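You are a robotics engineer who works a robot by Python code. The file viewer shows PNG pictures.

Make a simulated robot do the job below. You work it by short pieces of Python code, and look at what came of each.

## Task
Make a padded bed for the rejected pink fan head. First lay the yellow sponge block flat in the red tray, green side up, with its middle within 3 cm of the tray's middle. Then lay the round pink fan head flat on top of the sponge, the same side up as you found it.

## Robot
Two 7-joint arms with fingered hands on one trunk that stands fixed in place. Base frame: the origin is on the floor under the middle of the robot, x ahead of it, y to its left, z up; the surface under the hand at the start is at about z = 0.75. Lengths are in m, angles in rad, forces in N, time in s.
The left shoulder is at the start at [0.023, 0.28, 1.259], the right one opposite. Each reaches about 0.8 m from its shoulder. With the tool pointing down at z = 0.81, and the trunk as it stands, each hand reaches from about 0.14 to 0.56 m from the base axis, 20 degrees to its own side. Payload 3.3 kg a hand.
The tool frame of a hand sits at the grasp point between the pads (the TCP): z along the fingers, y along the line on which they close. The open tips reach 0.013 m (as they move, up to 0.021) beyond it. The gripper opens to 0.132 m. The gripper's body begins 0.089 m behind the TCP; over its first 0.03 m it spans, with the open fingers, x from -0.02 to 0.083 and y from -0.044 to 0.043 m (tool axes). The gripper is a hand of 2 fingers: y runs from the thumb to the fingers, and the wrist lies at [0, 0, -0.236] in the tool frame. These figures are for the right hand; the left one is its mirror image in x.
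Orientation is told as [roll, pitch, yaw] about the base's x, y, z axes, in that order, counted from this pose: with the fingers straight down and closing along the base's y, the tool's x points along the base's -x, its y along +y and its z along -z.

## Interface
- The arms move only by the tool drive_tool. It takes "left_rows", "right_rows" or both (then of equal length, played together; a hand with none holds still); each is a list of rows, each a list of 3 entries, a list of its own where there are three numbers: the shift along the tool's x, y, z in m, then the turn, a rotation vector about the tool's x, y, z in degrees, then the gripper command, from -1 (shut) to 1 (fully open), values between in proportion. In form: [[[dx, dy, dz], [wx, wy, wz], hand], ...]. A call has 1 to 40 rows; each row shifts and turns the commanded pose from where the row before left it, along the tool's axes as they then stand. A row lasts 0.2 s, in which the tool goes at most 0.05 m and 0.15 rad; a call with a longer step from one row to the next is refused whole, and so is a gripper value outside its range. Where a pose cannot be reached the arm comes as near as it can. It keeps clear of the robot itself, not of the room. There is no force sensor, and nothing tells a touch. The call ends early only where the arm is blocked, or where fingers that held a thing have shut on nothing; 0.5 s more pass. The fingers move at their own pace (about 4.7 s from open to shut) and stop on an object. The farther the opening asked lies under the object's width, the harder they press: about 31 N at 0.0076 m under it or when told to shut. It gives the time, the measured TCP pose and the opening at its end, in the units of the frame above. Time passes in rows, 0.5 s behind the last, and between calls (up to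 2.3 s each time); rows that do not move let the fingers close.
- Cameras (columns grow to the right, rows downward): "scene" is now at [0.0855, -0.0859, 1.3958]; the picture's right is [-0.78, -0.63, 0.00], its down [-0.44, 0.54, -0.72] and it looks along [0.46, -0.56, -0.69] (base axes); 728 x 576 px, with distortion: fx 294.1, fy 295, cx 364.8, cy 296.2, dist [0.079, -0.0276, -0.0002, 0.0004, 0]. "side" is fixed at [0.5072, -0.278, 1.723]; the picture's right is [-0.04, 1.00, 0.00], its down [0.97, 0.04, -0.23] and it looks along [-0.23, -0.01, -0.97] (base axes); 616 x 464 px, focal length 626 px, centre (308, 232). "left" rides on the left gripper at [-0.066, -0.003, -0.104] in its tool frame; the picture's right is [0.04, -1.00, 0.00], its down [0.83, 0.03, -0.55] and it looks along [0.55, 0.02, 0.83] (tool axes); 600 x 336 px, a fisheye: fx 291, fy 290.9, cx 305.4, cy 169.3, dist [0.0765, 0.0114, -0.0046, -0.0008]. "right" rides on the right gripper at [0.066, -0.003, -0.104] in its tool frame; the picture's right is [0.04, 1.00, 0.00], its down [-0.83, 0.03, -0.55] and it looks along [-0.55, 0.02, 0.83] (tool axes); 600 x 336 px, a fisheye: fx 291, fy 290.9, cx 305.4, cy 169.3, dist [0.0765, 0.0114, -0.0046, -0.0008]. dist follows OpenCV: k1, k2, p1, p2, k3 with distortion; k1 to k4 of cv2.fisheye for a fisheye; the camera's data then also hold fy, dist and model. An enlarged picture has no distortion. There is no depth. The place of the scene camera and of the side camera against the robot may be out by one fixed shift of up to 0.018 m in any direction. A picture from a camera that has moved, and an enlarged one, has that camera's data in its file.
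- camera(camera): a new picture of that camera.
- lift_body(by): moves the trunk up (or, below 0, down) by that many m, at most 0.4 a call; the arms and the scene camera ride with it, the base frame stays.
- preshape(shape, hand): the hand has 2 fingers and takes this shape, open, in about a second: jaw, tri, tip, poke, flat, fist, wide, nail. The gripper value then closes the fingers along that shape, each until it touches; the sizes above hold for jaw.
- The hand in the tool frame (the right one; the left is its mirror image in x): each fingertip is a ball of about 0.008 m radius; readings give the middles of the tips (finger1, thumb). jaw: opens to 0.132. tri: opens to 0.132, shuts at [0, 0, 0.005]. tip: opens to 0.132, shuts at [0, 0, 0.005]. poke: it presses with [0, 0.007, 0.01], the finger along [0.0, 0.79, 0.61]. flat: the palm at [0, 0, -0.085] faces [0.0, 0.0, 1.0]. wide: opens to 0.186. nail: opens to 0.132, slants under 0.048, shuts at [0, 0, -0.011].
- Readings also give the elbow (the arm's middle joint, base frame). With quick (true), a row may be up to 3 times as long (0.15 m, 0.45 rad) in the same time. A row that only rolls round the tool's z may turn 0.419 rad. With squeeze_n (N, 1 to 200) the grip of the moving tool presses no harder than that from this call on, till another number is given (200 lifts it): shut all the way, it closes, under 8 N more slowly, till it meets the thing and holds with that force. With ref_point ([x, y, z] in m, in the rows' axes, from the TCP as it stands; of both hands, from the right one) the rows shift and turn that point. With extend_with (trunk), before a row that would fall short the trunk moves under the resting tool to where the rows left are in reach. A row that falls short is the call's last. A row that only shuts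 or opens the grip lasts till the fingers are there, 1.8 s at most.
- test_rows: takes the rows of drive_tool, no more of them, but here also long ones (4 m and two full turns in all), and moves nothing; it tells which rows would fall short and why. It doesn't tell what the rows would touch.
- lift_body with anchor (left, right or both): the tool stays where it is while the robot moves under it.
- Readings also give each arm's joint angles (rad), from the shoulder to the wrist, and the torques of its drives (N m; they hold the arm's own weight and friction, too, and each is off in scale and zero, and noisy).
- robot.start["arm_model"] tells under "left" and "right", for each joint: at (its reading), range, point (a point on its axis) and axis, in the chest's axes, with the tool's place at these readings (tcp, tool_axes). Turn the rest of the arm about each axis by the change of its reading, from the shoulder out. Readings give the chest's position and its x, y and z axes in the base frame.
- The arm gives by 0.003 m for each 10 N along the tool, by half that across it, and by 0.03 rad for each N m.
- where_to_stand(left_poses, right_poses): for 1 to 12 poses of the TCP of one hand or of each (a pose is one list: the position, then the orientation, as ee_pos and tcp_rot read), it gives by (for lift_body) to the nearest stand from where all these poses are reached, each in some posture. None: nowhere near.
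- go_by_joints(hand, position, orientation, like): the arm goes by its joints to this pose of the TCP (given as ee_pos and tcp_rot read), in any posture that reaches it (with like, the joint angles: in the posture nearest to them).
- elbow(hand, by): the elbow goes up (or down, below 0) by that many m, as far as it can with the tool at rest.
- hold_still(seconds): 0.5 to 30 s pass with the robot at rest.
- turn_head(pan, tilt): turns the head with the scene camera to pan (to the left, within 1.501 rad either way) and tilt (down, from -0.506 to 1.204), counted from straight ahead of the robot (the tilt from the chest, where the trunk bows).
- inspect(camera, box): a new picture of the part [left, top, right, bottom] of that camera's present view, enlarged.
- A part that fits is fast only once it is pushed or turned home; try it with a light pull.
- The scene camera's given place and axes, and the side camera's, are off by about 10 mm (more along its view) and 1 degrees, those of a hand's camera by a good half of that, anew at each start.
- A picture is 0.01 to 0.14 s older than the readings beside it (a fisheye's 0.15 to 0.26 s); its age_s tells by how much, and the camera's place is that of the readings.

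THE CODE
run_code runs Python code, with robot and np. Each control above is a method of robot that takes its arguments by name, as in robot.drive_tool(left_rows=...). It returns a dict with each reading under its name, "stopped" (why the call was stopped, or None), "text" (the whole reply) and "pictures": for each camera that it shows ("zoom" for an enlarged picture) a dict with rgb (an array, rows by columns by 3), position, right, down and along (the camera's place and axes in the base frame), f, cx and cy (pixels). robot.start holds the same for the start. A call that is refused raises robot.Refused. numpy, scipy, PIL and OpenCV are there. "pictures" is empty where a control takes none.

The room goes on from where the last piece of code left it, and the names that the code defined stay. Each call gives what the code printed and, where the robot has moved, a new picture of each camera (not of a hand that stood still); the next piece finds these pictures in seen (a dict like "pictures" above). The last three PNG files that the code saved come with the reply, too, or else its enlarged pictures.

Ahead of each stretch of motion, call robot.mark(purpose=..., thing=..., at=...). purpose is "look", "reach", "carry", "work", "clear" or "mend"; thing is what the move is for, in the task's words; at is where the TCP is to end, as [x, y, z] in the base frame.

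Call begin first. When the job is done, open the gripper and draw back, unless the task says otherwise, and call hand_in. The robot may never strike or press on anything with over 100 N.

Request:
begin()

```text
The code runs in /workdir/runs/start0.
t: 0.0
left_ee_pos: [0.3474, -0.0172, 1.0817]
left_tcp_rot: [0.001, 0.0, 0.0]
left_gripper_width: 0.1317
left_shape: jaw
left_fingertips: [[0.0003, 0.0736, 0.0054], [0.0003, -0.0753, 0.0046]]
left_joint angles: [2.182, -0.25, -1.847, 1.372, -1.258, 0.649, -1.497]
left_joint torques: [9.98, 3.58, 4.45, -2.45, -0.12, 0.06, 0.04]
left_elbow: [0.2531, 0.1826, 1.408]
right_ee_pos: [0.3254, -0.4878, 1.0807]
right_tcp_rot: [0.0, 0.003, 0.0]
right_gripper_width: 0.1318
right_shape: jaw
right_fingertips: [[0.0003, 0.0742, 0.0053], [-0.0001, -0.0741, 0.005]]
right_joint angles: [-0.344, 2.238, 0.264, 1.836, -1.222, 0.545, 0.576]
right_joint torques: [9.07, 7.95, 3.96, -2.13, -0.01, -0.12, 0.06]
right_elbow: [0.1126, -0.5037, 1.4219]
trunk travel left (down, up): [-0.54, 0.221]
chest position: [0.0062, -0.0029, 1.258]
chest axes: [[0.9999, 0.0002, -0.0153], [-0.0002, 1.0, 0.0024], [0.0153, -0.0024, 0.9999]]
head pan, tilt: [-0.887, 0.759]
at 0 s; pictures: scene, right, left, side
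```

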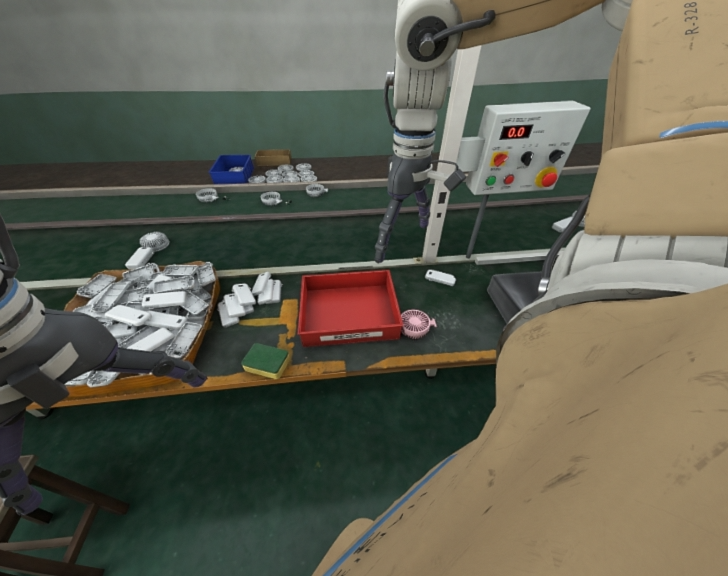

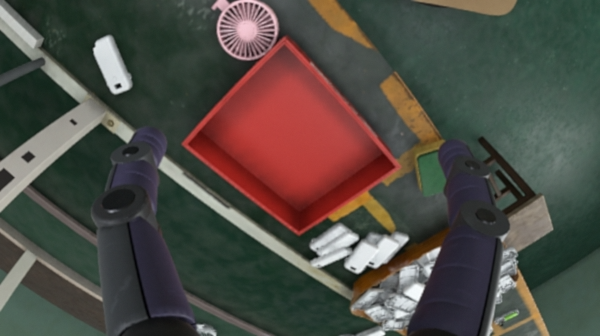

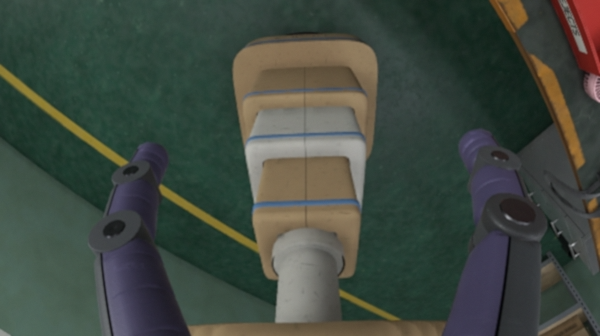

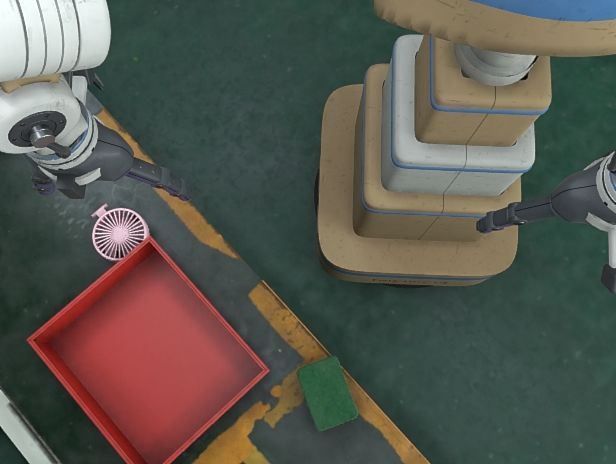

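```python
from PIL import Image
import cv2
print(robot.start.keys())
for k,p in robot.start['pictures'].items():
    print(k,{a:(b if a!='rgb' else b.shape) for a,b in p.items()})
print(robot.start['arm_model'])
Z={}
Z['side_fan']=robot.inspect(camera='side',box=[70,185,180,280])['pictures']['zoom']
Z['scene_fan']=robot.inspect(camera='scene',box=[380,290,460,355])['pictures']['zoom']
Z['right_fan']=robot.inspect(camera='right',box=[195,0,315,90])['pictures']['zoom']
for k,p in Z.items():
    print(k,{a:(b if a!='rgb' else b.shape) for a,b in p.items()})
```

```text
dict_keys(['stopped', 'text', 't', 'left_ee_pos', 'left_tcp_rot', 'left_gripper_width', 'left_shape', 'left_fingertips', 'left_joint angles', 'left_joint torques', 'left_elbow', 'right_ee_pos', 'right_tcp_rot', 'right_gripper_width', 'right_shape', 'right_fingertips', 'right_joint angles', 'right_joint torques', 'right_elbow', 'trunk travel left (down, up)', 'chest position', 'chest axes', 'head pan, tilt', 'pictures', 'arm_model'])
scene {'position': array([ 0.0855, -0.0859,  1.3958]), 'right': array([-0.7752, -0.6317,  0.0009]), 'down': array([-0.4374,  0.5358, -0.7223]), 'along': array([ 0.4557, -0.5603, -0.6916]), 'f': 294.1, 'cx': 364.8, 'cy': 296.2, 'fy': 295.0, 'dist': array([ 0.079 , -0.0276, -0.0002,  0.0004,  0.    ]), 'model': 'radial', 'age_s': 0.051, 'rgb': (576, 728, 3)}
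right {'position': array([ 0.2591, -0.4901,  1.1842]), 'right': array([-4.140e-02,  9.992e-01,  4.000e-04]), 'down': array([0.8335, 0.0343, 0.5514]), 'along': array([ 0.5509,  0.0232, -0.8342]), 'f': 291.0, 'cx': 305.4, 'cy': 169.3, 'fy': 290.9, 'dist': array([ 0.0765,  0.0114, -0.0046, -0.0008]), 'model': 'fisheye', 'age_s': 0.239, 'rgb': (336, 600, 3)}
left {'position': array([ 0.4137, -0.0183,  1.185 ]), 'right': array([-4.080e-02, -9.992e-01, -3.000e-04]), 'down': array([-0.8318,  0.0338,  0.554 ]), 'along': array([-0.5537,  0.0228, -0.8325]), 'f': 291.0, 'cx': 305.4, 'cy': 169.3, 'fy': 290.9, 'dist': array([ 0.0765,  0.0114, -0.0046, -0.0008]), 'model': 'fisheye', 'age_s': 0.231, 'rgb': (336, 600, 3)}
side {'position': array([ 0.5072, -0.278 ,  1.723 ]), 'right': array([-0.0371,  0.9993,  0.    ]), 'down': array([ 0.9717,  0.0361, -0.2333]), 'along': array([-0.2331, -0.0087, -0.9724]), 'f': 626.2, 'cx': 308.0, 'cy': 232.0, 'age_s': 0.091, 'rgb': (464, 616, 3)}
{'left': {'at': [2.18219, -0.24941, -1.84569, 1.37165, -1.25856, 0.64961, -1.49749], 'range': [[-1.15192, 2.96706], [-0.40143, 2.56563], [-2.56563, 2.56563], [0.03491, 2.51327], [-1.46608, 1.46608], [-2.00713, 2.00713], [-3.00197, 3.00197]], 'point': [[0.016, 0.2172, 0.0004], [0.016, 0.2833, 0.0002], [0.0852, 0.2618, 0.0491], [0.2455, 0.1854, 0.153], [0.2914, -0.007, 0.1233], [0.3351, -0.0104, 0.0677], [0.336, -0.0106, 0.0127]], 'axis': [[0.0, -1.0, 0.0024], [-0.5767, 0.002, 0.817], [-0.7917, 0.2455, -0.5594], [0.6098, 0.2613, -0.7483], [-0.7835, 0.0559, -0.6189], [0.0732, 0.9973, -0.0026], [-0.0175, 0.0039, 0.9998]], 'slides': [False, False, False, False, False, False, False], 'tcp': [0.3392, -0.0113, -0.1686], 'tool_axes': [[-0.9998, -0.0001, -0.0175], [0.0, 1.0, -0.0039], [0.0175, -0.0039, -0.9998]]}, 'right':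 {'at': [-0.34348, 2.23664, 0.26354, 1.83678, -1.22173, 0.54524, 0.57578], 'range': [[-1.15192, 2.96706], [-0.40143, 2.56563], [-2.56563, 2.56563], [0.03491, 2.51327], [-1.46608, 1.46608], [-2.00713, 2.00713], [-3.00197, 3.00197]], 'point': [[0.016, -0.2111, 0.0014], [0.016, -0.2771, 0.0016], [0.034, -0.3457, 0.0526], [0.1037, -0.5012, 0.1681], [0.2929, -0.4499, 0.1279], [0.3139, -0.481, 0.0679], [0.3148, -0.4812, 0.0129]], 'axis': [[0.0, -1.0, 0.0024], [-0.9427, 0.0008, 0.3338], [0.2061, -0.785, 0.5842], [0.0079, 0.5984, 0.8012], [0.4561, -0.7152, 0.5297], [0.839, 0.5441, 0.0123], [0.0173, -0.0042, -0.9998]], 'slides': [False, False, False, False, False, False, False], 'tcp': [0.318, -0.4819, -0.1684], 'tool_axes': [[-0.9998, 0.0004, -0.0173], [0.0005, 1.0, -0.0042], [0.0173, -0.0042, -0.9998]]}}
side_fan {'position': array([ 0.5072, -0.278 ,  1.723 ]), 'right': array([-0.0371,  0.9993,  0.    ]), 'down': array([ 0.9717,  0.0361, -0.2333]), 'along': array([-0.2331, -0.0087, -0.9724]), 'f': 3058.3, 'cx': 1201.8, 'cy': 229.6, 'age_s': 0.091, 'rgb': (464, 616, 3)}
scene_fan {'position': array([ 0.0855, -0.0859,  1.3958]), 'right': array([-0.7752, -0.6317,  0.0009]), 'down': array([-0.4374,  0.5358, -0.7223]), 'along': array([ 0.4557, -0.5603, -0.6916]), 'f': 2617.1, 'cx': -123.4, 'cy': 54.7, 'age_s': 0.051, 'rgb': (575, 728, 3)}
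right_fan {'position': array([ 0.2591, -0.4901,  1.1842]), 'right': array([-4.140e-02,  9.992e-01,  4.000e-04]), 'down': array([0.8335, 0.0343, 0.5514]), 'along': array([ 0.5509,  0.0232, -0.8342]), 'f': 1279.0, 'cx': 553.5, 'cy': 902.4, 'age_s': 0.239, 'rgb': (600, 600, 3)}
at 0 s; pictures: 002_zoom.png, 003_zoom.png, 004_zoom.png
```

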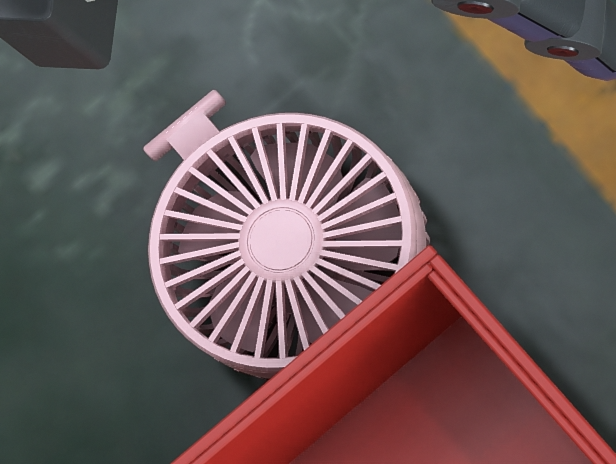

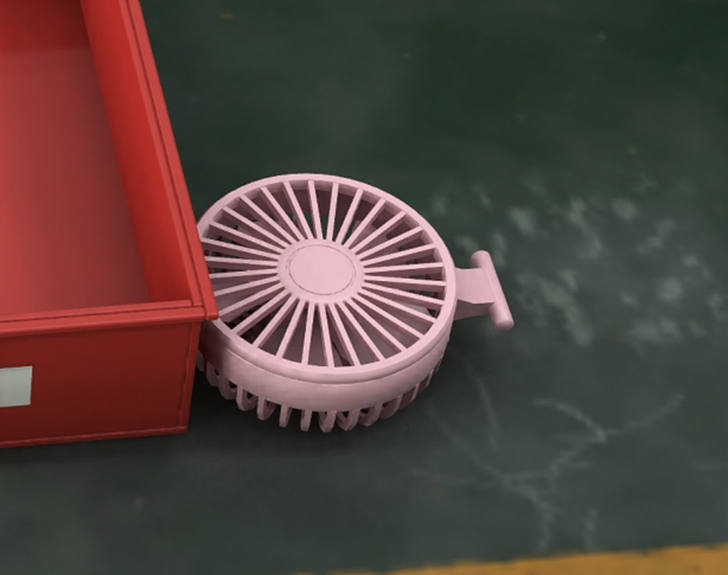

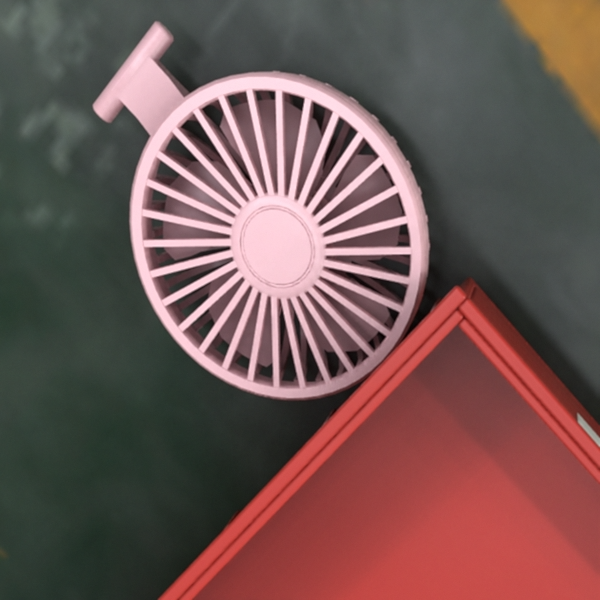

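```python
Z['side_sp']=robot.inspect(camera='side',box=[270,345,385,440])['pictures']['zoom']
Z['scene_sp']=robot.inspect(camera='scene',box=[225,330,305,393])['pictures']['zoom']
Z['right_sp']=robot.inspect(camera='right',box=[385,125,485,220])['pictures']['zoom']
```

```text
at 0 s; pictures: 005_zoom.png, 006_zoom.png, 007_zoom.png
```

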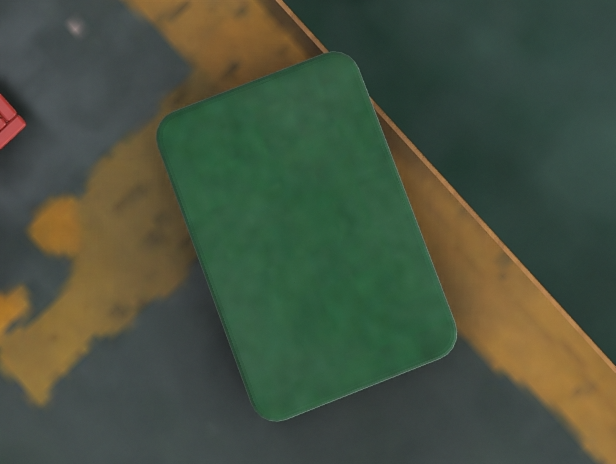

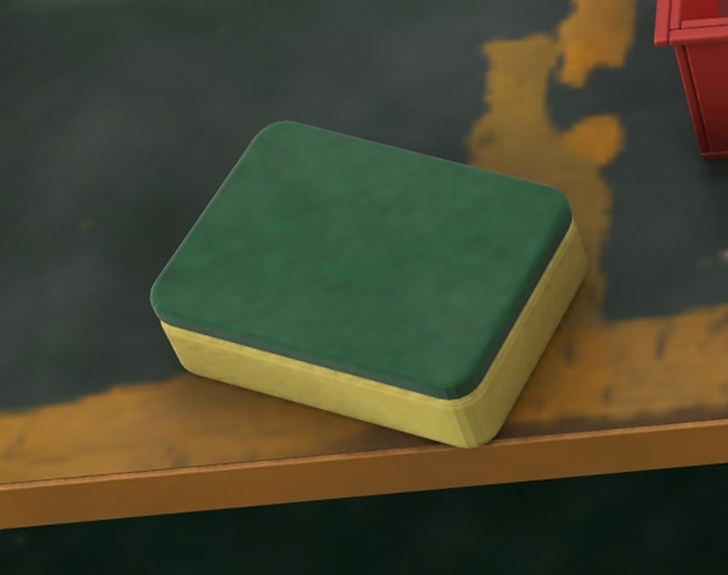

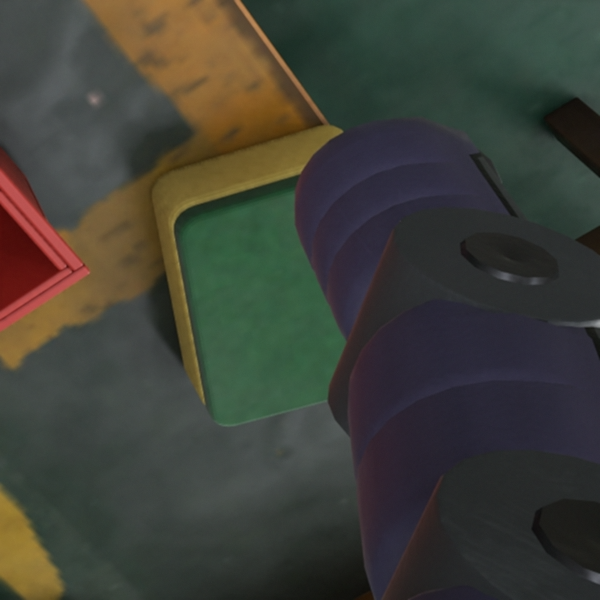

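```python
Z['side_tr']=robot.inspect(camera='side',box=[0,225,300,464])['pictures']['zoom']
Z['scene_tr']=robot.inspect(camera='scene',box=[285,255,420,360])['pictures']['zoom']
Z['right_tr']=robot.inspect(camera='right',box=[170,20,410,245])['pictures']['zoom']
```

```text
at 0 s; pictures: 008_zoom.png, 009_zoom.png, 010_zoom.png
```

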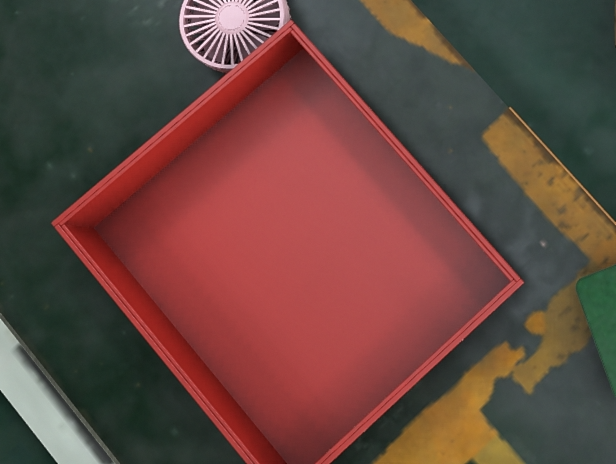

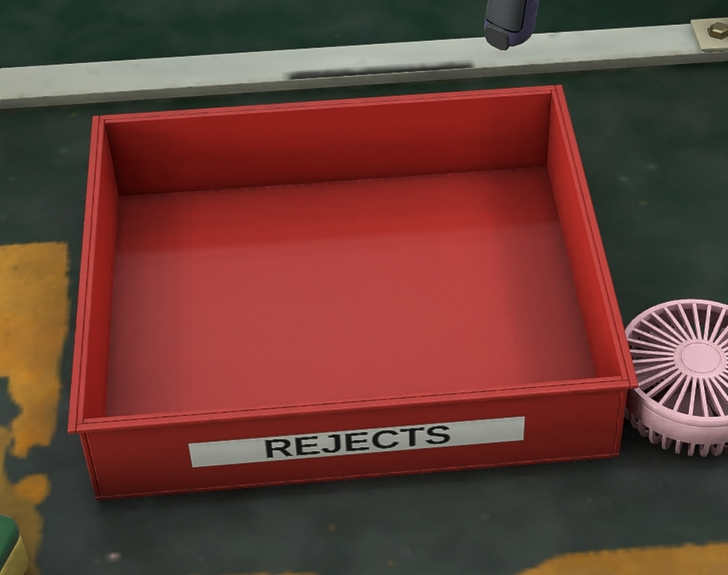

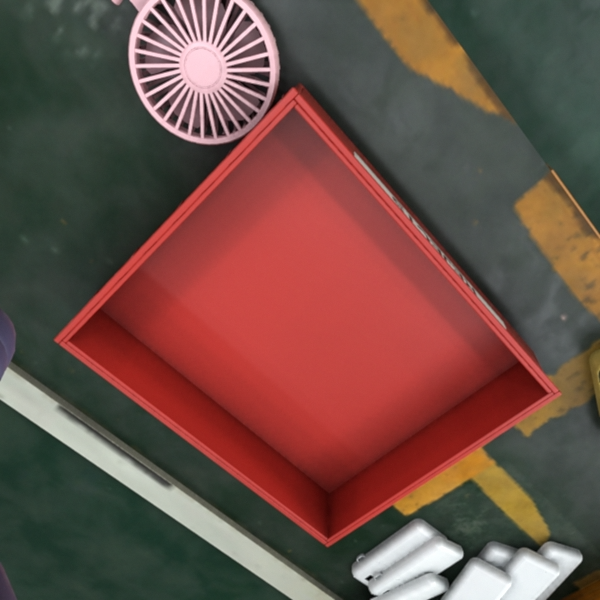

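```python
from scipy.spatial.transform import Rotation as Rot
from scipy.optimize import least_squares
def ray(p,u,v,corr=None):
    fy=p.get('fy',p['f'])
    if p.get('model')=='fisheye':
        K=np.array([[p['f'],0,p['cx']],[0,fy,p['cy']],[0,0,1.]])
        x,y=cv2.fisheye.undistortPoints(np.array([[[u,v]]],float),K,np.array(p['dist'],float))[0,0]
    elif p.get('model')=='radial':
        K=np.array([[p['f'],0,p['cx']],[0,fy,p['cy']],[0,0,1.]])
        x,y=cv2.undistortPoints(np.array([[[u,v]]],float),K,np.array(p['dist'],float))[0,0]
    else:
        x,y=(u-p['cx'])/p['f'],(v-p['cy'])/fy
    d=x*np.array(p['right'])+y*np.array(p['down'])+np.array(p['along'])
    o=np.array(p['position'],float)
    d/=np.linalg.norm(d)
    if corr is not None:
        M=np.array([p['right'],p['down'],p['along']]).T
        o=o+M@corr[:3]; d=Rot.from_rotvec(M@corr[3:]).apply(d)
    return o,d
def tri(rays):
    A=np.zeros((3,3));b=np.zeros(3)
    for o,d in rays:
        P=np.eye(3)-np.outer(d,d);A+=P;b+=P@o
    x=np.linalg.solve(A,b)
    return x,[round(float(np.linalg.norm(np.cross(x-o,d))),4) for o,d in rays]
def onz(r,z):
    o,d=r;return o+d*(z-o[2])/d[2]
obs={
'A':[('side_tr',293,19),('scene_tr',637,385),('right_tr',296,87)],
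'B':[('side_tr',523,282),('scene_tr',68,429),('right_tr',560,393)],
'C':[('scene_tr',94,116),('right_tr',328,546)],
'D':[('side_tr',52,223),('scene_tr',563,85),('right_tr',54,341)],
'hub':[('side_fan',279,238),('scene_fan',322,269),('right_fan',276,245)],
'T1':[('side_fan',217,97),('scene_fan',504,323),('right_fan',163,29)],
'T2':[('side_fan',150,152),('scene_fan',480,257),('right_fan',103,113)],
'spot':[('side_sp',75,27),('scene_sp',724,257),('right_sp',95,99)],
'Dfloor':[('side_tr',96,229),('scene_tr',547,166),('right_tr',103,310)],
'Cfloor':[('scene_tr',119,195),('right_tr',329,492)],
'edge':[('side_tr',511,108),('right_tr',553,170)],
}
for k,l in obs.items():
    x,e=tri([ray(Z[n],u,v) for n,u,v in l]);print(k,x.round(4),e)
cams=['side','scene','right']
def ba(obs,extra=None):
    keys=list(obs)
    x0=np.concatenate([np.zeros(18)]+[tri([ray(Z[n],u,v) for n,u,v in obs[k]])[0] for k in keys])
    def f(x):
        r=[]
        C={c:x[6*i:6*i+6] for i,c in enumerate(cams)}
        for c in cams:
            s=(0.004,0.007) if c=='right' else (0.012,0.012)
            r+=list(C[c][:3]/s[0])+list(C[c][3:]/s[1])
        P={k:x[18+3*i:21+3*i] for i,k in enumerate(keys)}
        for k in keys:
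            for n,u,v in obs[k]:
                o,d=ray(Z[n],u,v,C[n.split('_')[0]])
                r+=list(np.cross(P[k]-o,d)/0.0008)
        if extra: r+=extra(P)
        return np.array(r)
    s=least_squares(f,x0)
    return {c:s.x[6*i:6*i+6] for i,c in enumerate(cams)},{k:s.x[18+3*i:21+3*i] for i,k in enumerate(keys)},s
def extra(P):
    z=np.mean([P[k][2] for k in 'ABCD'])
    return [(P[k][2]-z)/0.0005 for k in 'ABCD']+[(P['Dfloor'][2]-P['Cfloor'][2])/0.001]
C,P,s=ba(obs,extra)
print(s.cost)
for c in C: print(c,C[c].round(4))
for k in P: print(k,P[k].round(4))
for a,b in ['AB','BC','CD','DA']: print(a,b,np.linalg.norm(P[a]-P[b]),np.degrees(np.arctan2(*(P[b]-P[a])[[1,0]])))
```

```text
A [ 0.3084 -0.5107  0.8456] [0.0014, 0.0016, 0.0026]
B [ 0.4924 -0.3346  0.83  ] [0.0023, 0.0075, 0.0079]
C [ 0.6386 -0.4857  0.8359] [0.0096, 0.0096]
D [ 0.4621 -0.667   0.8378] [0.0056, 0.0055, 0.0105]
hub [ 0.3037 -0.561   0.8246] [0.0034, 0.001, 0.0036]
T1 [ 0.2576 -0.5881  0.8113] [0.0043, 0.0005, 0.0039]
T2 [ 0.2759 -0.6061  0.8113] [0.0049, 0.0003, 0.0047]
spot [ 0.4628 -0.3227  0.774 ] [0.0009, 0.0066, 0.0067]
Dfloor [ 0.4622 -0.6534  0.7891] [0.0071, 0.004, 0.0108]
Cfloor [ 0.628  -0.4856  0.785 ] [0.0093, 0.0093]
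edge [ 0.3575 -0.3528  0.7663] [0.0, 0.0]
19.081201568862333
side [-0.0092  0.0062  0.0074 -0.006   0.0163 -0.0056]
scene [ 0.0035  0.0187  0.0034 -0.0008 -0.012   0.0031]
right [ 0.0003  0.002  -0.002  -0.0076 -0.0009  0.0026]
A [ 0.3145 -0.5116  0.8109]
B [ 0.5022 -0.3269  0.8107]
C [ 0.6608 -0.4852  0.8107]
D [ 0.4737 -0.6716  0.8107]
hub [ 0.3098 -0.5647  0.7882]
T1 [ 0.2614 -0.5936  0.7728]
T2 [ 0.2807 -0.6125  0.7729]
spot [ 0.4725 -0.3143  0.7514]
Dfloor [ 0.4749 -0.6584  0.7576]
Cfloor [ 0.6504 -0.485   0.7569]
edge [ 0.3665 -0.3458  0.75  ]
A B 0.2632634960777434 44.540683519149134
B C 0.2241085809314572 -44.943554326332176
C D 0.264026879851125 -135.11161971892176
D A 0.22570529831997604 134.8602149438044
at 0 s; pictures: none, as the robot has not moved
```

```python
def R_(n,u,v): return ray(Z[n],u,v,C[n.split('_')[0]])
def proj(p,X,corr=None):
    M=np.array([p['right'],p['down'],p['along']]).T; o=np.array(p['position'],float)
    if corr is not None:
        o=o+M@corr[:3]; M=Rot.from_rotvec(M@corr[3:]).as_matrix()@M
    q=(np.atleast_2d(X)-o)@M
    fy=p.get('fy',p['f'])
    K=np.array([[p['f'],0,p['cx']],[0,fy,p['cy']],[0,0,1.]])
    if p.get('model')=='fisheye':
        return cv2.fisheye.distortPoints((q[:,:2]/q[:,2:]).reshape(1,-1,2),K,np.array(p['dist'],float))[0]
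    if p.get('model')=='radial':
        return cv2.projectPoints(q,np.zeros(3),np.zeros(3),K,np.array(p['dist'],float))[0][:,0]
    return np.c_[p['f']*q[:,0]/q[:,2]+p['cx'],fy*q[:,1]/q[:,2]+p['cy']]
# sponge top corners (rounded)
sp=[((161,122),(567,192)),((350,56),(458,386)),((452,350),(152,293)),((265,418),(279,122))]
for a,b in sp:
    print(tri([R_('side_sp',*a),R_('scene_sp',*b)]))
for z in (0.78,0.785):
    E=[[(180,109),(325,54)],[(362,76),(455,320)],[(440,360),(290,418)],[(250,402),(160,150)]]
    L=[[onz(R_('side_sp',*q),z) for q in e] for e in E]
    for l in L: print(z,l[0].round(4),l[1].round(4),np.degrees(np.arctan2(*(l[1]-l[0])[[1,0]])))
    def dist(l,p):
        d=l[1]-l[0];d/=np.linalg.norm(d);return np.linalg.norm(np.cross(p-l[0],d))
    print(dist(L[0],np.mean(L[2],0)),dist(L[1],np.mean(L[3],0)), np.mean([onz(R_('side_sp',*a),z) for a,b in sp],0))
print('bottom corner',onz(R_('scene_sp',478,447),0.75))
hub=P['hub']
for z in (0.783,0.788):
  for n,pts in {'side_fan':[(149,243),(285,114),(413,230),(255,369),(185,155),(185,330)],'right_fan':[(130,220),(260,73),(422,260),(305,398),(180,345),(375,130)],'scene_fan':[(320,174),(456,280),(330,377),(230,195),(235,345)]}.items():
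    Q=np.array([onz(R_(n,*q),z) for q in pts])[:,:2]
    s_=least_squares(lambda x:np.linalg.norm(Q-x[:2],axis=1)-x[2],[hub[0],hub[1],.04]);print(z,n,s_.x.round(4),s_.fun.round(4))
n_=np.array([np.cos(np.radians(44.8)),np.sin(np.radians(44.8)),0]);t_=np.array([n_[1],-n_[0],0])
print('hub to rim',(P['A']-hub)@n_,'along',(hub-P['A'])@t_)
print('tray mid',np.mean([P[k] for k in 'ABCD'],0))
```

```text
(array([ 0.49973482, -0.28780383,  0.78488293]), [0.0009, 0.0009])
(array([ 0.4779585 , -0.23251069,  0.78051413]), [0.0015, 0.0015])
(array([ 0.56171101, -0.19975632,  0.78099782]), [0.001, 0.001])
(array([ 0.58277988, -0.25408304,  0.78073401]), [0.0011, 0.0011])
0.78 [ 0.4961 -0.2815  0.78  ] [ 0.4783 -0.2386  0.78  ] 112.59808184944302
0.78 [ 0.4843 -0.2274  0.78  ] [ 0.5536 -0.198   0.78  ] 22.945115283228624
0.78 [ 0.5651 -0.2022  0.78  ] [ 0.583  -0.2457  0.78  ] -67.60738512960698
0.78 [ 0.579  -0.2575  0.78  ] [ 0.5082 -0.2869  0.78  ] -157.45610821805366
0.09409988646081002 0.06444463120737356 [ 0.53101341 -0.24245158  0.78      ]
0.785 [ 0.4962 -0.2815  0.785 ] [ 0.4784 -0.2389  0.785 ] 112.59808184944299
0.785 [ 0.4844 -0.2277  0.785 ] [ 0.5534 -0.1985  0.785 ] 22.945115283228613
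0.785 [ 0.5648 -0.2026  0.785 ] [ 0.5826 -0.2459  0.785 ] -67.60738512960698
0.785 [ 0.5786 -0.2577  0.785 ] [ 0.5082 -0.2869  0.785 ] -157.45610821805369
0.0935963192491098 0.06409976146877225 [ 0.53091068 -0.24269039  0.785     ]
bottom corner [ 0.47904404 -0.23346554  0.75      ]
0.783 side_fan [ 0.3091 -0.5655  0.0408] [-0.     -0.0005  0.      0.0006  0.0008 -0.0009]
0.783 right_fan [ 0.3103 -0.5656  0.041 ] [-0.0001  0.0001 -0.0001  0.0001  0.      0.    ]
0.783 scene_fan [ 0.3118 -0.5678  0.0406] [ 0.0004 -0.0003  0.0002 -0.0003 -0.0001]
0.788 side_fan [ 0.3102 -0.564   0.0406] [-0.     -0.0005  0.      0.0006  0.0008 -0.0009]
0.788 right_fan [ 0.3097 -0.5646  0.0405] [-0.0001  0.0001 -0.0001  0.0001  0.      0.    ]
0.788 scene_fan [ 0.3098 -0.5637  0.0403] [ 0.0004 -0.0003  0.0002 -0.0003 -0.0001]
hub to rim 0.04075315990001612 along 0.0343768154428834
tray mid [ 0.48778903 -0.49883885  0.81075684]
at 0 s; pictures: none, as the robot has not moved
```

```python
ys=np.radians(22.6);yt=np.radians(44.8)
poses=[[0.531,-0.2425,0.775,0,0,ys],[0.531,-0.2425,0.88,0,0,ys],[0.488,-0.499,0.88,0,0,yt],[0.488,-0.499,0.78,0,0,yt],[0.31,-0.564,0.78,0,0,yt],[0.31,-0.564,0.9,0,0,yt]]
r=robot.where_to_stand(right_poses=poses);print(r['text'])
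Z['scene_hand']=robot.inspect(camera='scene',box=[340,130,500,275])['pictures']['zoom']
Z['scene_lhand']=robot.inspect(camera='scene',box=[0,290,230,540])['pictures']['zoom']
S=robot.start['pictures']
print('post foot',onz(ray(S['scene'],430,262,C['scene']),0.765))
R0=np.diag([-1.,1,-1])
def Rtool(rpy): return Rot.from_euler('xyz',rpy).as_matrix()@R0
def step(p0,Ra,p1,Rb,g):
    return [list(map(float,Ra.T@(np.array(p1)-p0))),list(map(float,np.degrees(Rot.from_matrix(Ra.T@Rb).as_rotvec()))),float(g)]
p=np.array(robot.start['right_ee_pos']);Ra=Rtool(robot.start['right_tcp_rot'])
rows=[]
for i in [1,0,1,2,3,2,5,4]:
    q=poses[i];Rb=Rtool(q[3:]);rows.append(step(p,Ra,q[:3],Rb,1));p=np.array(q[:3]);Ra=Rb
print(robot.test_rows(right_rows=rows)['text'])
```

```text
by: -0.2
post foot [ 0.4231451  -0.83971519  0.765     ]
right hand would fall short: row 1, 2, 3, 4, 5, 6, 7, 8 (row 1: joint 1, 2 at its end (1 is at the shoulder); short by 0.16 m and 0.157 rad; another posture of the arm reaches the last pose; with extend_with the robot looks for a place from which the rows are in reach)
right fingertips at the last pose, as now bent (base frame): [[0.257, -0.51, 0.776], [0.362, -0.615, 0.777]]
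at 0 s; pictures: scene, side, 012_zoom.png, 013_zoom.png
```

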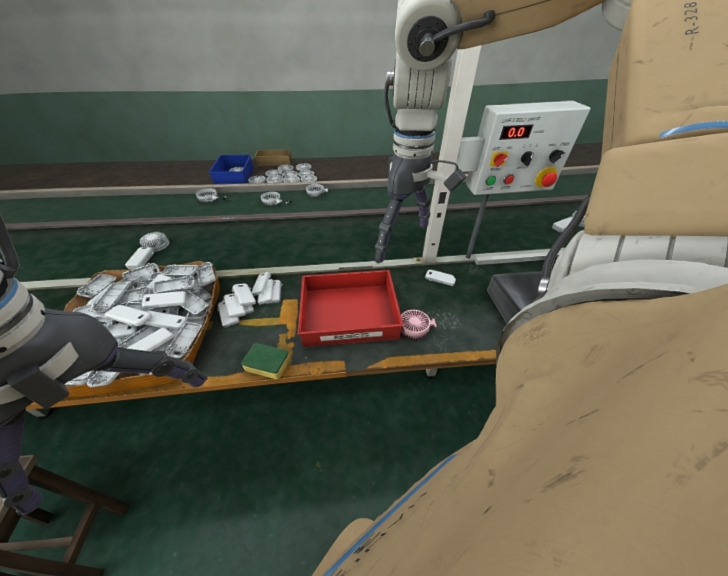

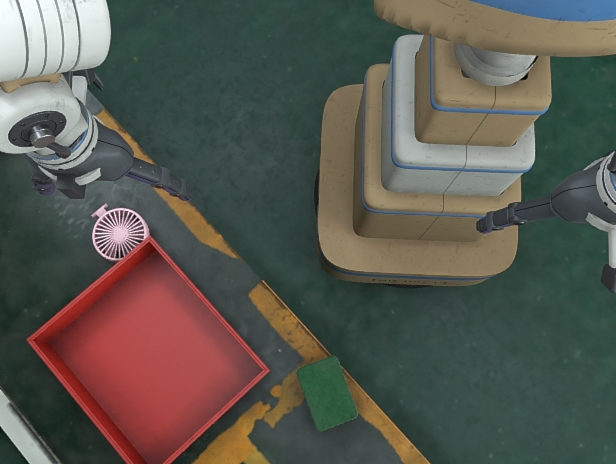

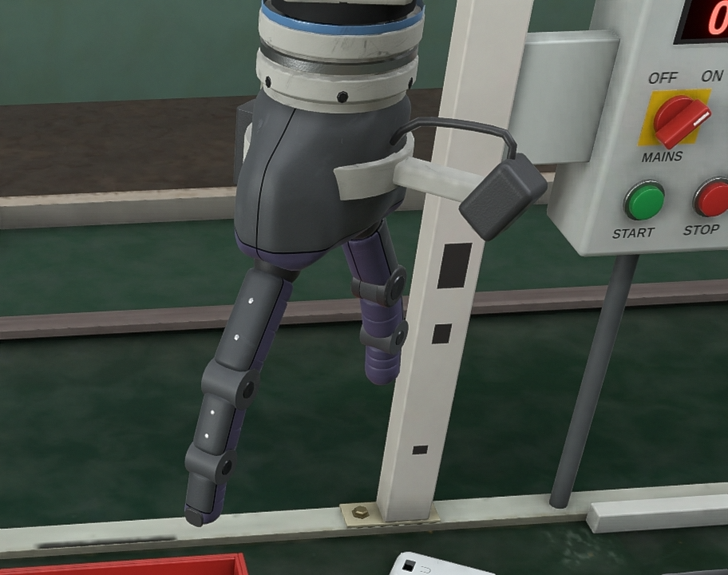

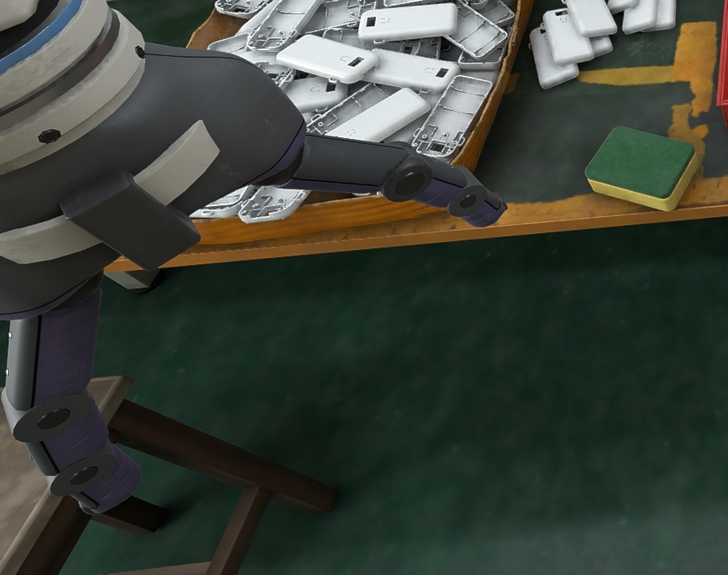

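```python
AM=robot.start['arm_model']
chest0=np.array(robot.start['chest position']);CA0=np.array(robot.start['chest axes']).T
def fk(q,hand='right',chest=chest0,CA=CA0):
    m=AM[hand];R=np.eye(3);t=np.zeros(3);pts=[]
    for i in range(7):
        a=np.array(m['axis'][i]);a=a/np.linalg.norm(a);p=np.array(m['point'][i])
        pts.append(R@p+t)
        Ri=Rot.from_rotvec(a*(q[i]-m['at'][i])).as_matrix()
        t=t+R@(p-Ri@p);R=R@Ri
    tcp=R@np.array(m['tcp'])+t;Rt=R@np.array(m['tool_axes']).T
    return chest+CA@tcp,CA@Rt,chest+np.array(pts)@CA.T
q0=np.array(robot.start['right_joint angles'])
print(fk(q0))
def ik(p,R,qi,hand='right',dz=0,w=0.002):
    rg=np.array(AM[hand]['range'])
    def f(q):
        a,b,_=fk(q,hand,chest0+[0,0,dz])
        return np.r_[a-p,0.3*Rot.from_matrix(b@R.T).as_rotvec(),w*(q-qi)]
    s=least_squares(f,np.clip(qi,rg[:,0]+.031,rg[:,1]-.031),bounds=(rg[:,0]+.03,rg[:,1]-.03),max_nfev=60)
    return s.x,np.linalg.norm(s.fun[:6])
np.set_printoptions(precision=3,suppress=True,linewidth=160)
rng=np.random.default_rng(0);rg=np.array(AM['right']['range'])
for dz in (0,-0.1,-0.2):
    print('dz',dz)
    for ps in poses:
        q,e=ik(np.array(ps[:3]),Rtool(ps[3:]),q0,dz=dz)
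        print(' ',ps[:3],'near',q,round(e,4),fk(q,chest=chest0+[0,0,dz])[2][3])
        q,e=ik(np.array(ps[:3]),Rtool(ps[3:]),np.array([1.5,.5,1.8,1.3,-1.2,-0.6,1.5]),dz=dz)
        print(' ',ps[:3],'alt ',q,round(e,4),fk(q,chest=chest0+[0,0,dz])[2][3])
```

```text
(array([ 0.32195147, -0.48453997,  1.08388508]), array([[-9.99964189e-01,  4.82379567e-04,  2.24684039e-03],
       [ 4.84380334e-04,  1.00000619e+00, -3.31498445e-03],
       [-2.24616446e-03, -3.32468047e-03, -9.99970386e-01]]), array([[ 0.02226204, -0.21400016,  1.25864842],
       [ 0.02227832, -0.28000064,  1.25869   ],
       [ 0.04112938, -0.34864602,  1.30932264],
       [ 0.11275397, -0.50422211,  1.4235432 ],
       [ 0.30131704, -0.45281733,  1.38057228],
       [ 0.32140924, -0.48384913,  1.32022544],
       [ 0.32148115, -0.48400045,  1.26521687]]))
dz 0
  [0.531, -0.2425, 0.775] near [-1.122  2.536  0.457  1.761 -0.436  0.117  0.691] 0.1869 [ 0.256 -0.436  1.34 ]
  [0.531, -0.2425, 0.775] alt  [ 1.291 -0.08   2.536  0.314  0.749  0.715  2.016] 0.0177 [ 0.295 -0.273  1.152]
  [0.531, -0.2425, 0.88] near [-1.122  2.536  0.67   1.678 -0.671  0.214  0.671] 0.1268 [ 0.258 -0.431  1.344]
  [0.531, -0.2425, 0.88] alt  [ 1.598 -0.146  2.536  0.61   0.894  0.748  2.016] 0.0003 [ 0.313 -0.253  1.24 ]
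  [0.488, -0.499, 0.88] near [-1.122  2.536  0.123  1.304 -0.366  0.533  0.056] 0.0527 [ 0.253 -0.443  1.335]
  [0.488, -0.499, 0.88] alt  [1.554 0.399 2.536 0.493 0.95  0.781 1.189] 0.0019 [ 0.284 -0.408  1.228]
  [0.488, -0.499, 0.78] near [-1.122  2.536 -0.     1.496 -0.187  0.309  0.144] 0.1212 [ 0.251 -0.446  1.334]
  [0.488, -0.499, 0.78] alt  [1.299 0.384 2.536 0.36  0.847 0.606 1.223] 0.0236 [ 0.269 -0.404  1.162]
  [0.31, -0.564, 0.78] near [-1.122  2.137 -0.02   1.593 -0.308  0.178 -0.242] 0.0455 [ 0.176 -0.526  1.299]
  [0.31, -0.564, 0.78] alt  [1.586 0.483 2.536 1.304 0.622 0.222 0.461] 0.0 [ 0.273 -0.429  1.236]
  [0.31, -0.564, 0.9] near [-0.829  2.102  0.059  1.6   -0.71   0.323 -0.349] 0.0 [ 0.152 -0.53   1.337]
  [0.31, -0.564, 0.9] alt  [2.132 0.536 2.536 1.639 0.294 0.399 0.158] 0.0 [ 0.241 -0.443  1.365]
dz -0.1
  [0.531, -0.2425, 0.775] near [-1.122  2.536  0.658  1.683 -0.657  0.209  0.673] 0.1292 [ 0.258 -0.432  1.244]
  [0.531, -0.2425, 0.775] alt  [ 1.579 -0.139  2.536  0.585  0.893  0.752  2.023] 0.0004 [ 0.313 -0.255  1.134]
  [0.531, -0.2425, 0.88] near [-1.122  2.536  0.95   1.575 -0.997  0.299  0.596] 0.0936 [ 0.258 -0.427  1.251]
  [0.531, -0.2425, 0.88] alt  [ 1.856 -0.181  2.536  0.785  1.03   0.814  2.044] 0.0003 [ 0.307 -0.243  1.214]
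  [0.488, -0.499, 0.88] near [-1.122  2.536  0.416  1.027 -0.872  0.726 -0.286] 0.0167 [ 0.256 -0.436  1.239]
  [0.488, -0.499, 0.88] alt  [1.911 0.329 2.536 0.853 0.811 0.895 0.967] 0.0002 [ 0.286 -0.389  1.224]
  [0.488, -0.499, 0.78] near [-1.122  2.536  0.123  1.304 -0.366  0.533  0.056] 0.0527 [ 0.253 -0.443  1.235]
  [0.488, -0.499, 0.78] alt  [1.554 0.399 2.536 0.493 0.95  0.781 1.189] 0.0019 [ 0.284 -0.408  1.128]
  [0.31, -0.564, 0.78] near [-0.923  2.107  0.084  1.572 -0.649  0.307 -0.335] 0.0 [ 0.161 -0.529  1.226]
  [0.31, -0.564, 0.78] alt  [2.043 0.53  2.536 1.601 0.356 0.365 0.199] 0.0 [ 0.251 -0.441  1.246]
  [0.31, -0.564, 0.9] near [-0.455  2.159 -0.034  1.664 -0.951  0.466 -0.402] 0.0 [ 0.12  -0.523  1.29 ]
  [0.31, -0.564, 0.9] alt  [2.47  0.467 2.456 1.737 0.158 0.6   0.079] 0.0 [ 0.198 -0.427  1.34 ]
dz -0.2
  [0.531, -0.2425, 0.775] near [-1.122  2.536  0.935  1.581 -0.979  0.296  0.602] 0.0946 [ 0.258 -0.427  1.15 ]
  [0.531, -0.2425, 0.775] alt  [ 1.846 -0.182  2.536  0.787  1.019  0.807  2.036] 0.0002 [ 0.308 -0.243  1.111]
  [0.531, -0.2425, 0.88] near [-1.122  2.536  1.276  1.459 -1.361  0.319  0.477] 0.0874 [ 0.257 -0.424  1.159]
  [0.531, -0.2425, 0.88] alt  [ 1.989 -0.112  2.536  0.62   1.353  0.958  2.326] 0.0082 [ 0.299 -0.263  1.152]
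  [0.488, -0.499, 0.88] near [-1.062  2.536  0.755  0.794 -1.436  0.63  -0.699] 0.025 [ 0.252 -0.43   1.16 ]
  [0.488, -0.499, 0.88] alt  [2.081 0.37  2.536 0.742 1.    1.131 1.137] 0.0015 [ 0.267 -0.4    1.165]
  [0.488, -0.499, 0.78] near [-1.122  2.536  0.416  1.027 -0.872  0.726 -0.286] 0.0167 [ 0.256 -0.436  1.139]
  [0.488, -0.499, 0.78] alt  [1.911 0.329 2.536 0.853 0.811 0.895 0.967] 0.0002 [ 0.286 -0.389  1.124]
  [0.31, -0.564, 0.78] near [-0.514  2.137 -0.02   1.661 -0.912  0.428 -0.391] 0.0 [ 0.125 -0.526  1.179]
  [0.31, -0.564, 0.78] alt  [2.413 0.488 2.473 1.728 0.174 0.555 0.088] 0.0 [ 0.207 -0.432  1.227]
  [0.31, -0.564, 0.9] near [-0.272  2.335 -0.086  1.601 -1.077  0.712 -0.483] 0.0 [ 0.105 -0.492  1.242]
  [0.31, -0.564, 0.9] alt  [2.695 0.357 2.392 1.703 0.112 0.866 0.062] 0.0 [ 0.159 -0.4    1.288]
at 0 s; pictures: none, as the robot has not moved
```

```python
def ikm(p,R,qi,hand='right',dz=0):
    rg=np.array(AM[hand]['range']);mid=rg.mean(1);hw=(rg[:,1]-rg[:,0])/2
    def f(q):
        a,b,_=fk(q,hand,chest0+[0,0,dz])
        m=hw-abs(q-mid)
        return np.r_[a-p,0.3*Rot.from_matrix(b@R.T).as_rotvec(),0.01*np.exp(-m/0.25)]
    s=least_squares(f,np.clip(qi,rg[:,0]+.011,rg[:,1]-.011),bounds=(rg[:,0]+.01,rg[:,1]-.01),max_nfev=40)
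    return s.x,np.linalg.norm(s.fun[:6]),(hw-abs(s.x-mid)).min()
import time;t0=time.time()
for dz in (-0.1,-0.2):
  for ps in (poses[0],poses[2]):
    print(dz,ps[:3]);found=[]
    for i in range(16):
        q,e,m=ikm(np.array(ps[:3]),Rtool(ps[3:]),rng.uniform(rg[:,0],rg[:,1]),dz=dz)
        if e<0.004 and all(np.linalg.norm(q-g)>0.5 for g in found):
            found.append(q);print('   ',q,round(e,4),round(m,2),fk(q,chest=chest0+[0,0,dz])[2][3])
print(time.time()-t0)
for i,ps in enumerate(poses): print(ps[:3],robot.where_to_stand(right_poses=[ps])['text'])
```

```text
-0.1 [0.531, -0.2425, 0.775]
    [ 1.533 -0.016 -2.399  0.471 -1.052  0.682  0.306] 0.0033 0.17 [ 0.312 -0.256  1.123]
    [ 0.918 -0.082 -0.159  0.799  0.506 -1.725 -2.304] 0.0002 0.28 [ 0.268 -0.252  1.002]
    [ 1.062  0.032  0.025  0.525 -0.936 -1.578 -1.07 ] 0.0001 0.43 [ 0.289 -0.29   1.038]
    [ 1.52  -0.114  2.396  0.429  1.067  0.698  2.216] 0.0028 0.17 [ 0.312 -0.266  1.119]
-0.1 [0.488, -0.499, 0.88]
    [ 1.344  0.324 -0.101  0.283  1.259 -1.754  2.384] 0.0017 0.21 [ 0.298 -0.37   1.121]
    [ 1.781  0.501 -2.449  0.54  -1.268  0.751 -0.699] 0.0038 0.12 [ 0.286 -0.404  1.189]
    [1.816 0.348 2.372 0.654 1.134 0.817 1.26 ] 0.0016 0.19 [ 0.287 -0.398  1.201]
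    [ 1.319  0.531  0.315  0.285 -1.256 -1.754 -1.688] 0.0017 0.21 [ 0.267 -0.435  1.12 ]
-0.2 [0.531, -0.2425, 0.775]
    [ 1.77  -0.162  2.377  0.605  1.237  0.733  2.252] 0.0011 0.19 [ 0.312 -0.252  1.092]
    [ 1.786  0.034 -2.365  0.661 -1.197  0.735  0.295] 0.0016 0.2 [ 0.312 -0.27   1.098]
-0.2 [0.488, -0.499, 0.88]
    [ 1.619  0.33  -0.33   0.089  1.203 -1.913  2.405] 0.0028 0.05 [ 0.3   -0.366  1.095]
    [2.072 0.364 2.493 0.729 1.073 1.098 1.194] 0.0038 0.07 [ 0.268 -0.4    1.164]
2.2706236839294434
[0.531, -0.2425, 0.775] by: -0.3
[0.531, -0.2425, 0.88] by: -0.2
[0.488, -0.499, 0.88] by: -0.2
[0.488, -0.499, 0.78] by: -0.3
[0.31, -0.564, 0.78] by: -0.1
[0.31, -0.564, 0.9] by: 0.0
at 0 s; pictures: scene, side
```

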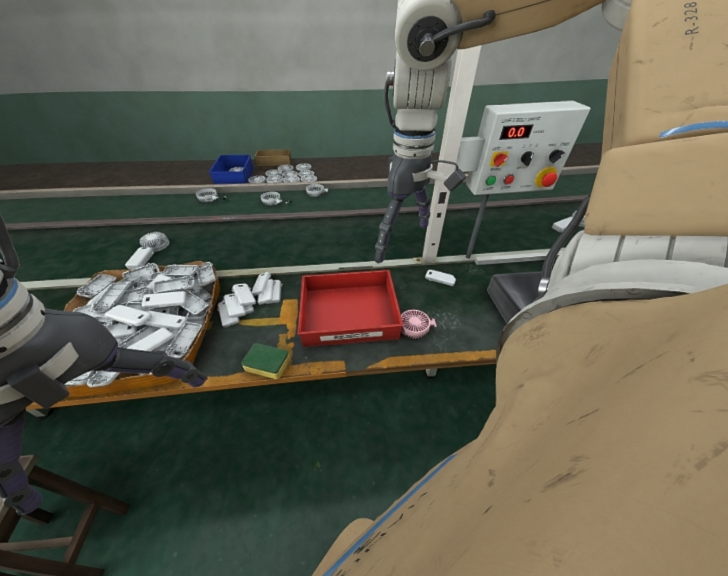

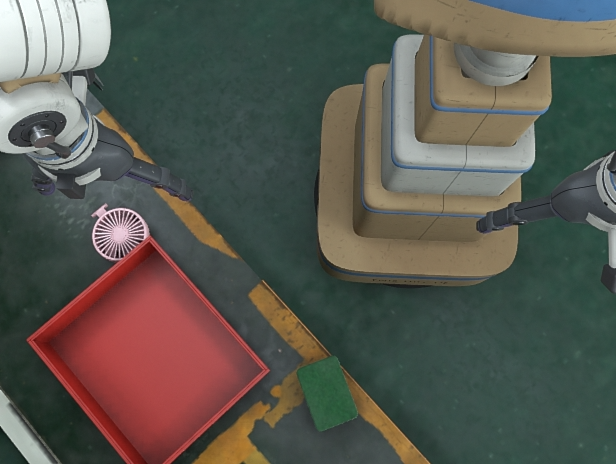

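```python
for x in (0.5,0.56,0.6,0.65,0.7):
    print(x,[ (z,robot.where_to_stand(right_poses=[[x,-0.28,z,0,0,0]])['text']) for z in (0.9,0.78,0.65,0.5)])
p=np.array(robot.start['right_ee_pos']);Ra=Rtool(robot.start['right_tcp_rot'])
for dz in (-0.1,-0.15,-0.2,-0.25):
  for pit in (15,25,35):
    out=[]
    for pp,yw in (([0.531,-0.2425,0.775],ys),([0.531,-0.2425,0.86],ys),([0.488,-0.499,0.78],ys),([0.488,-0.499,0.78],0)):
        q,e,m=ikm(np.array(pp),Rtool([0,-np.radians(pit),yw]),q0,dz=dz)
        out.append((round(float(e),3),round(float(m),2)))
    print(dz,pit,out)
```

```text
0.5 [(0.9, 'by: -0.1'), (0.78, 'by: -0.3'), (0.65, 'by: -0.3'), (0.5, 'by: -0.4')]
0.56 [(0.9, 'by: -0.1'), (0.78, 'by: -0.3'), (0.65, 'by: -0.5'), (0.5, 'by: -0.5')]
0.6 [(0.9, 'by: None'), (0.78, 'by: None'), (0.65, 'by: -0.4'), (0.5, 'by: -0.5')]
0.65 [(0.9, 'by: None'), (0.78, 'by: None'), (0.65, 'by: None'), (0.5, 'by: None')]
0.7 [(0.9, 'by: None'), (0.78, 'by: None'), (0.65, 'by: None'), (0.5, 'by: None')]
-0.1 15 [(0.087, 0.01), (0.046, 0.01), (0.022, 0.01), (0.016, 0.01)]
-0.1 25 [(0.07, 0.01), (0.021, 0.01), (0.016, 0.01), (0.006, 0.01)]
-0.1 35 [(0.063, 0.01), (0.003, 0.01), (0.018, 0.01), (0.006, 0.01)]
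-0.15 15 [(0.06, 0.01), (0.034, 0.01), (0.002, 0.05), (0.001, 0.07)]
-0.15 25 [(0.039, 0.01), (0.004, 0.01), (0.001, 0.12), (0.001, 0.15)]
-0.15 35 [(0.026, 0.01), (0.001, 0.07), (0.001, 0.14), (0.001, 0.19)]
-0.2 15 [(0.042, 0.01), (0.029, 0.01), (0.001, 0.17), (0.001, 0.18)]
-0.2 25 [(0.015, 0.01), (0.002, 0.01), (0.0, 0.27), (0.0, 0.29)]
-0.2 35 [(0.002, 0.03), (0.001, 0.1), (0.0, 0.34), (0.0, 0.37)]
-0.25 15 [(0.032, 0.01), (0.033, 0.01), (0.001, 0.22), (0.0, 0.23)]
-0.25 25 [(0.003, 0.01), (0.003, 0.01), (0.0, 0.38), (0.0, 0.39)]
-0.25 35 [(0.001, 0.08), (0.001, 0.12), (0.0, 0.49), (0.0, 0.51)]
at 0 s; pictures: scene, side
```

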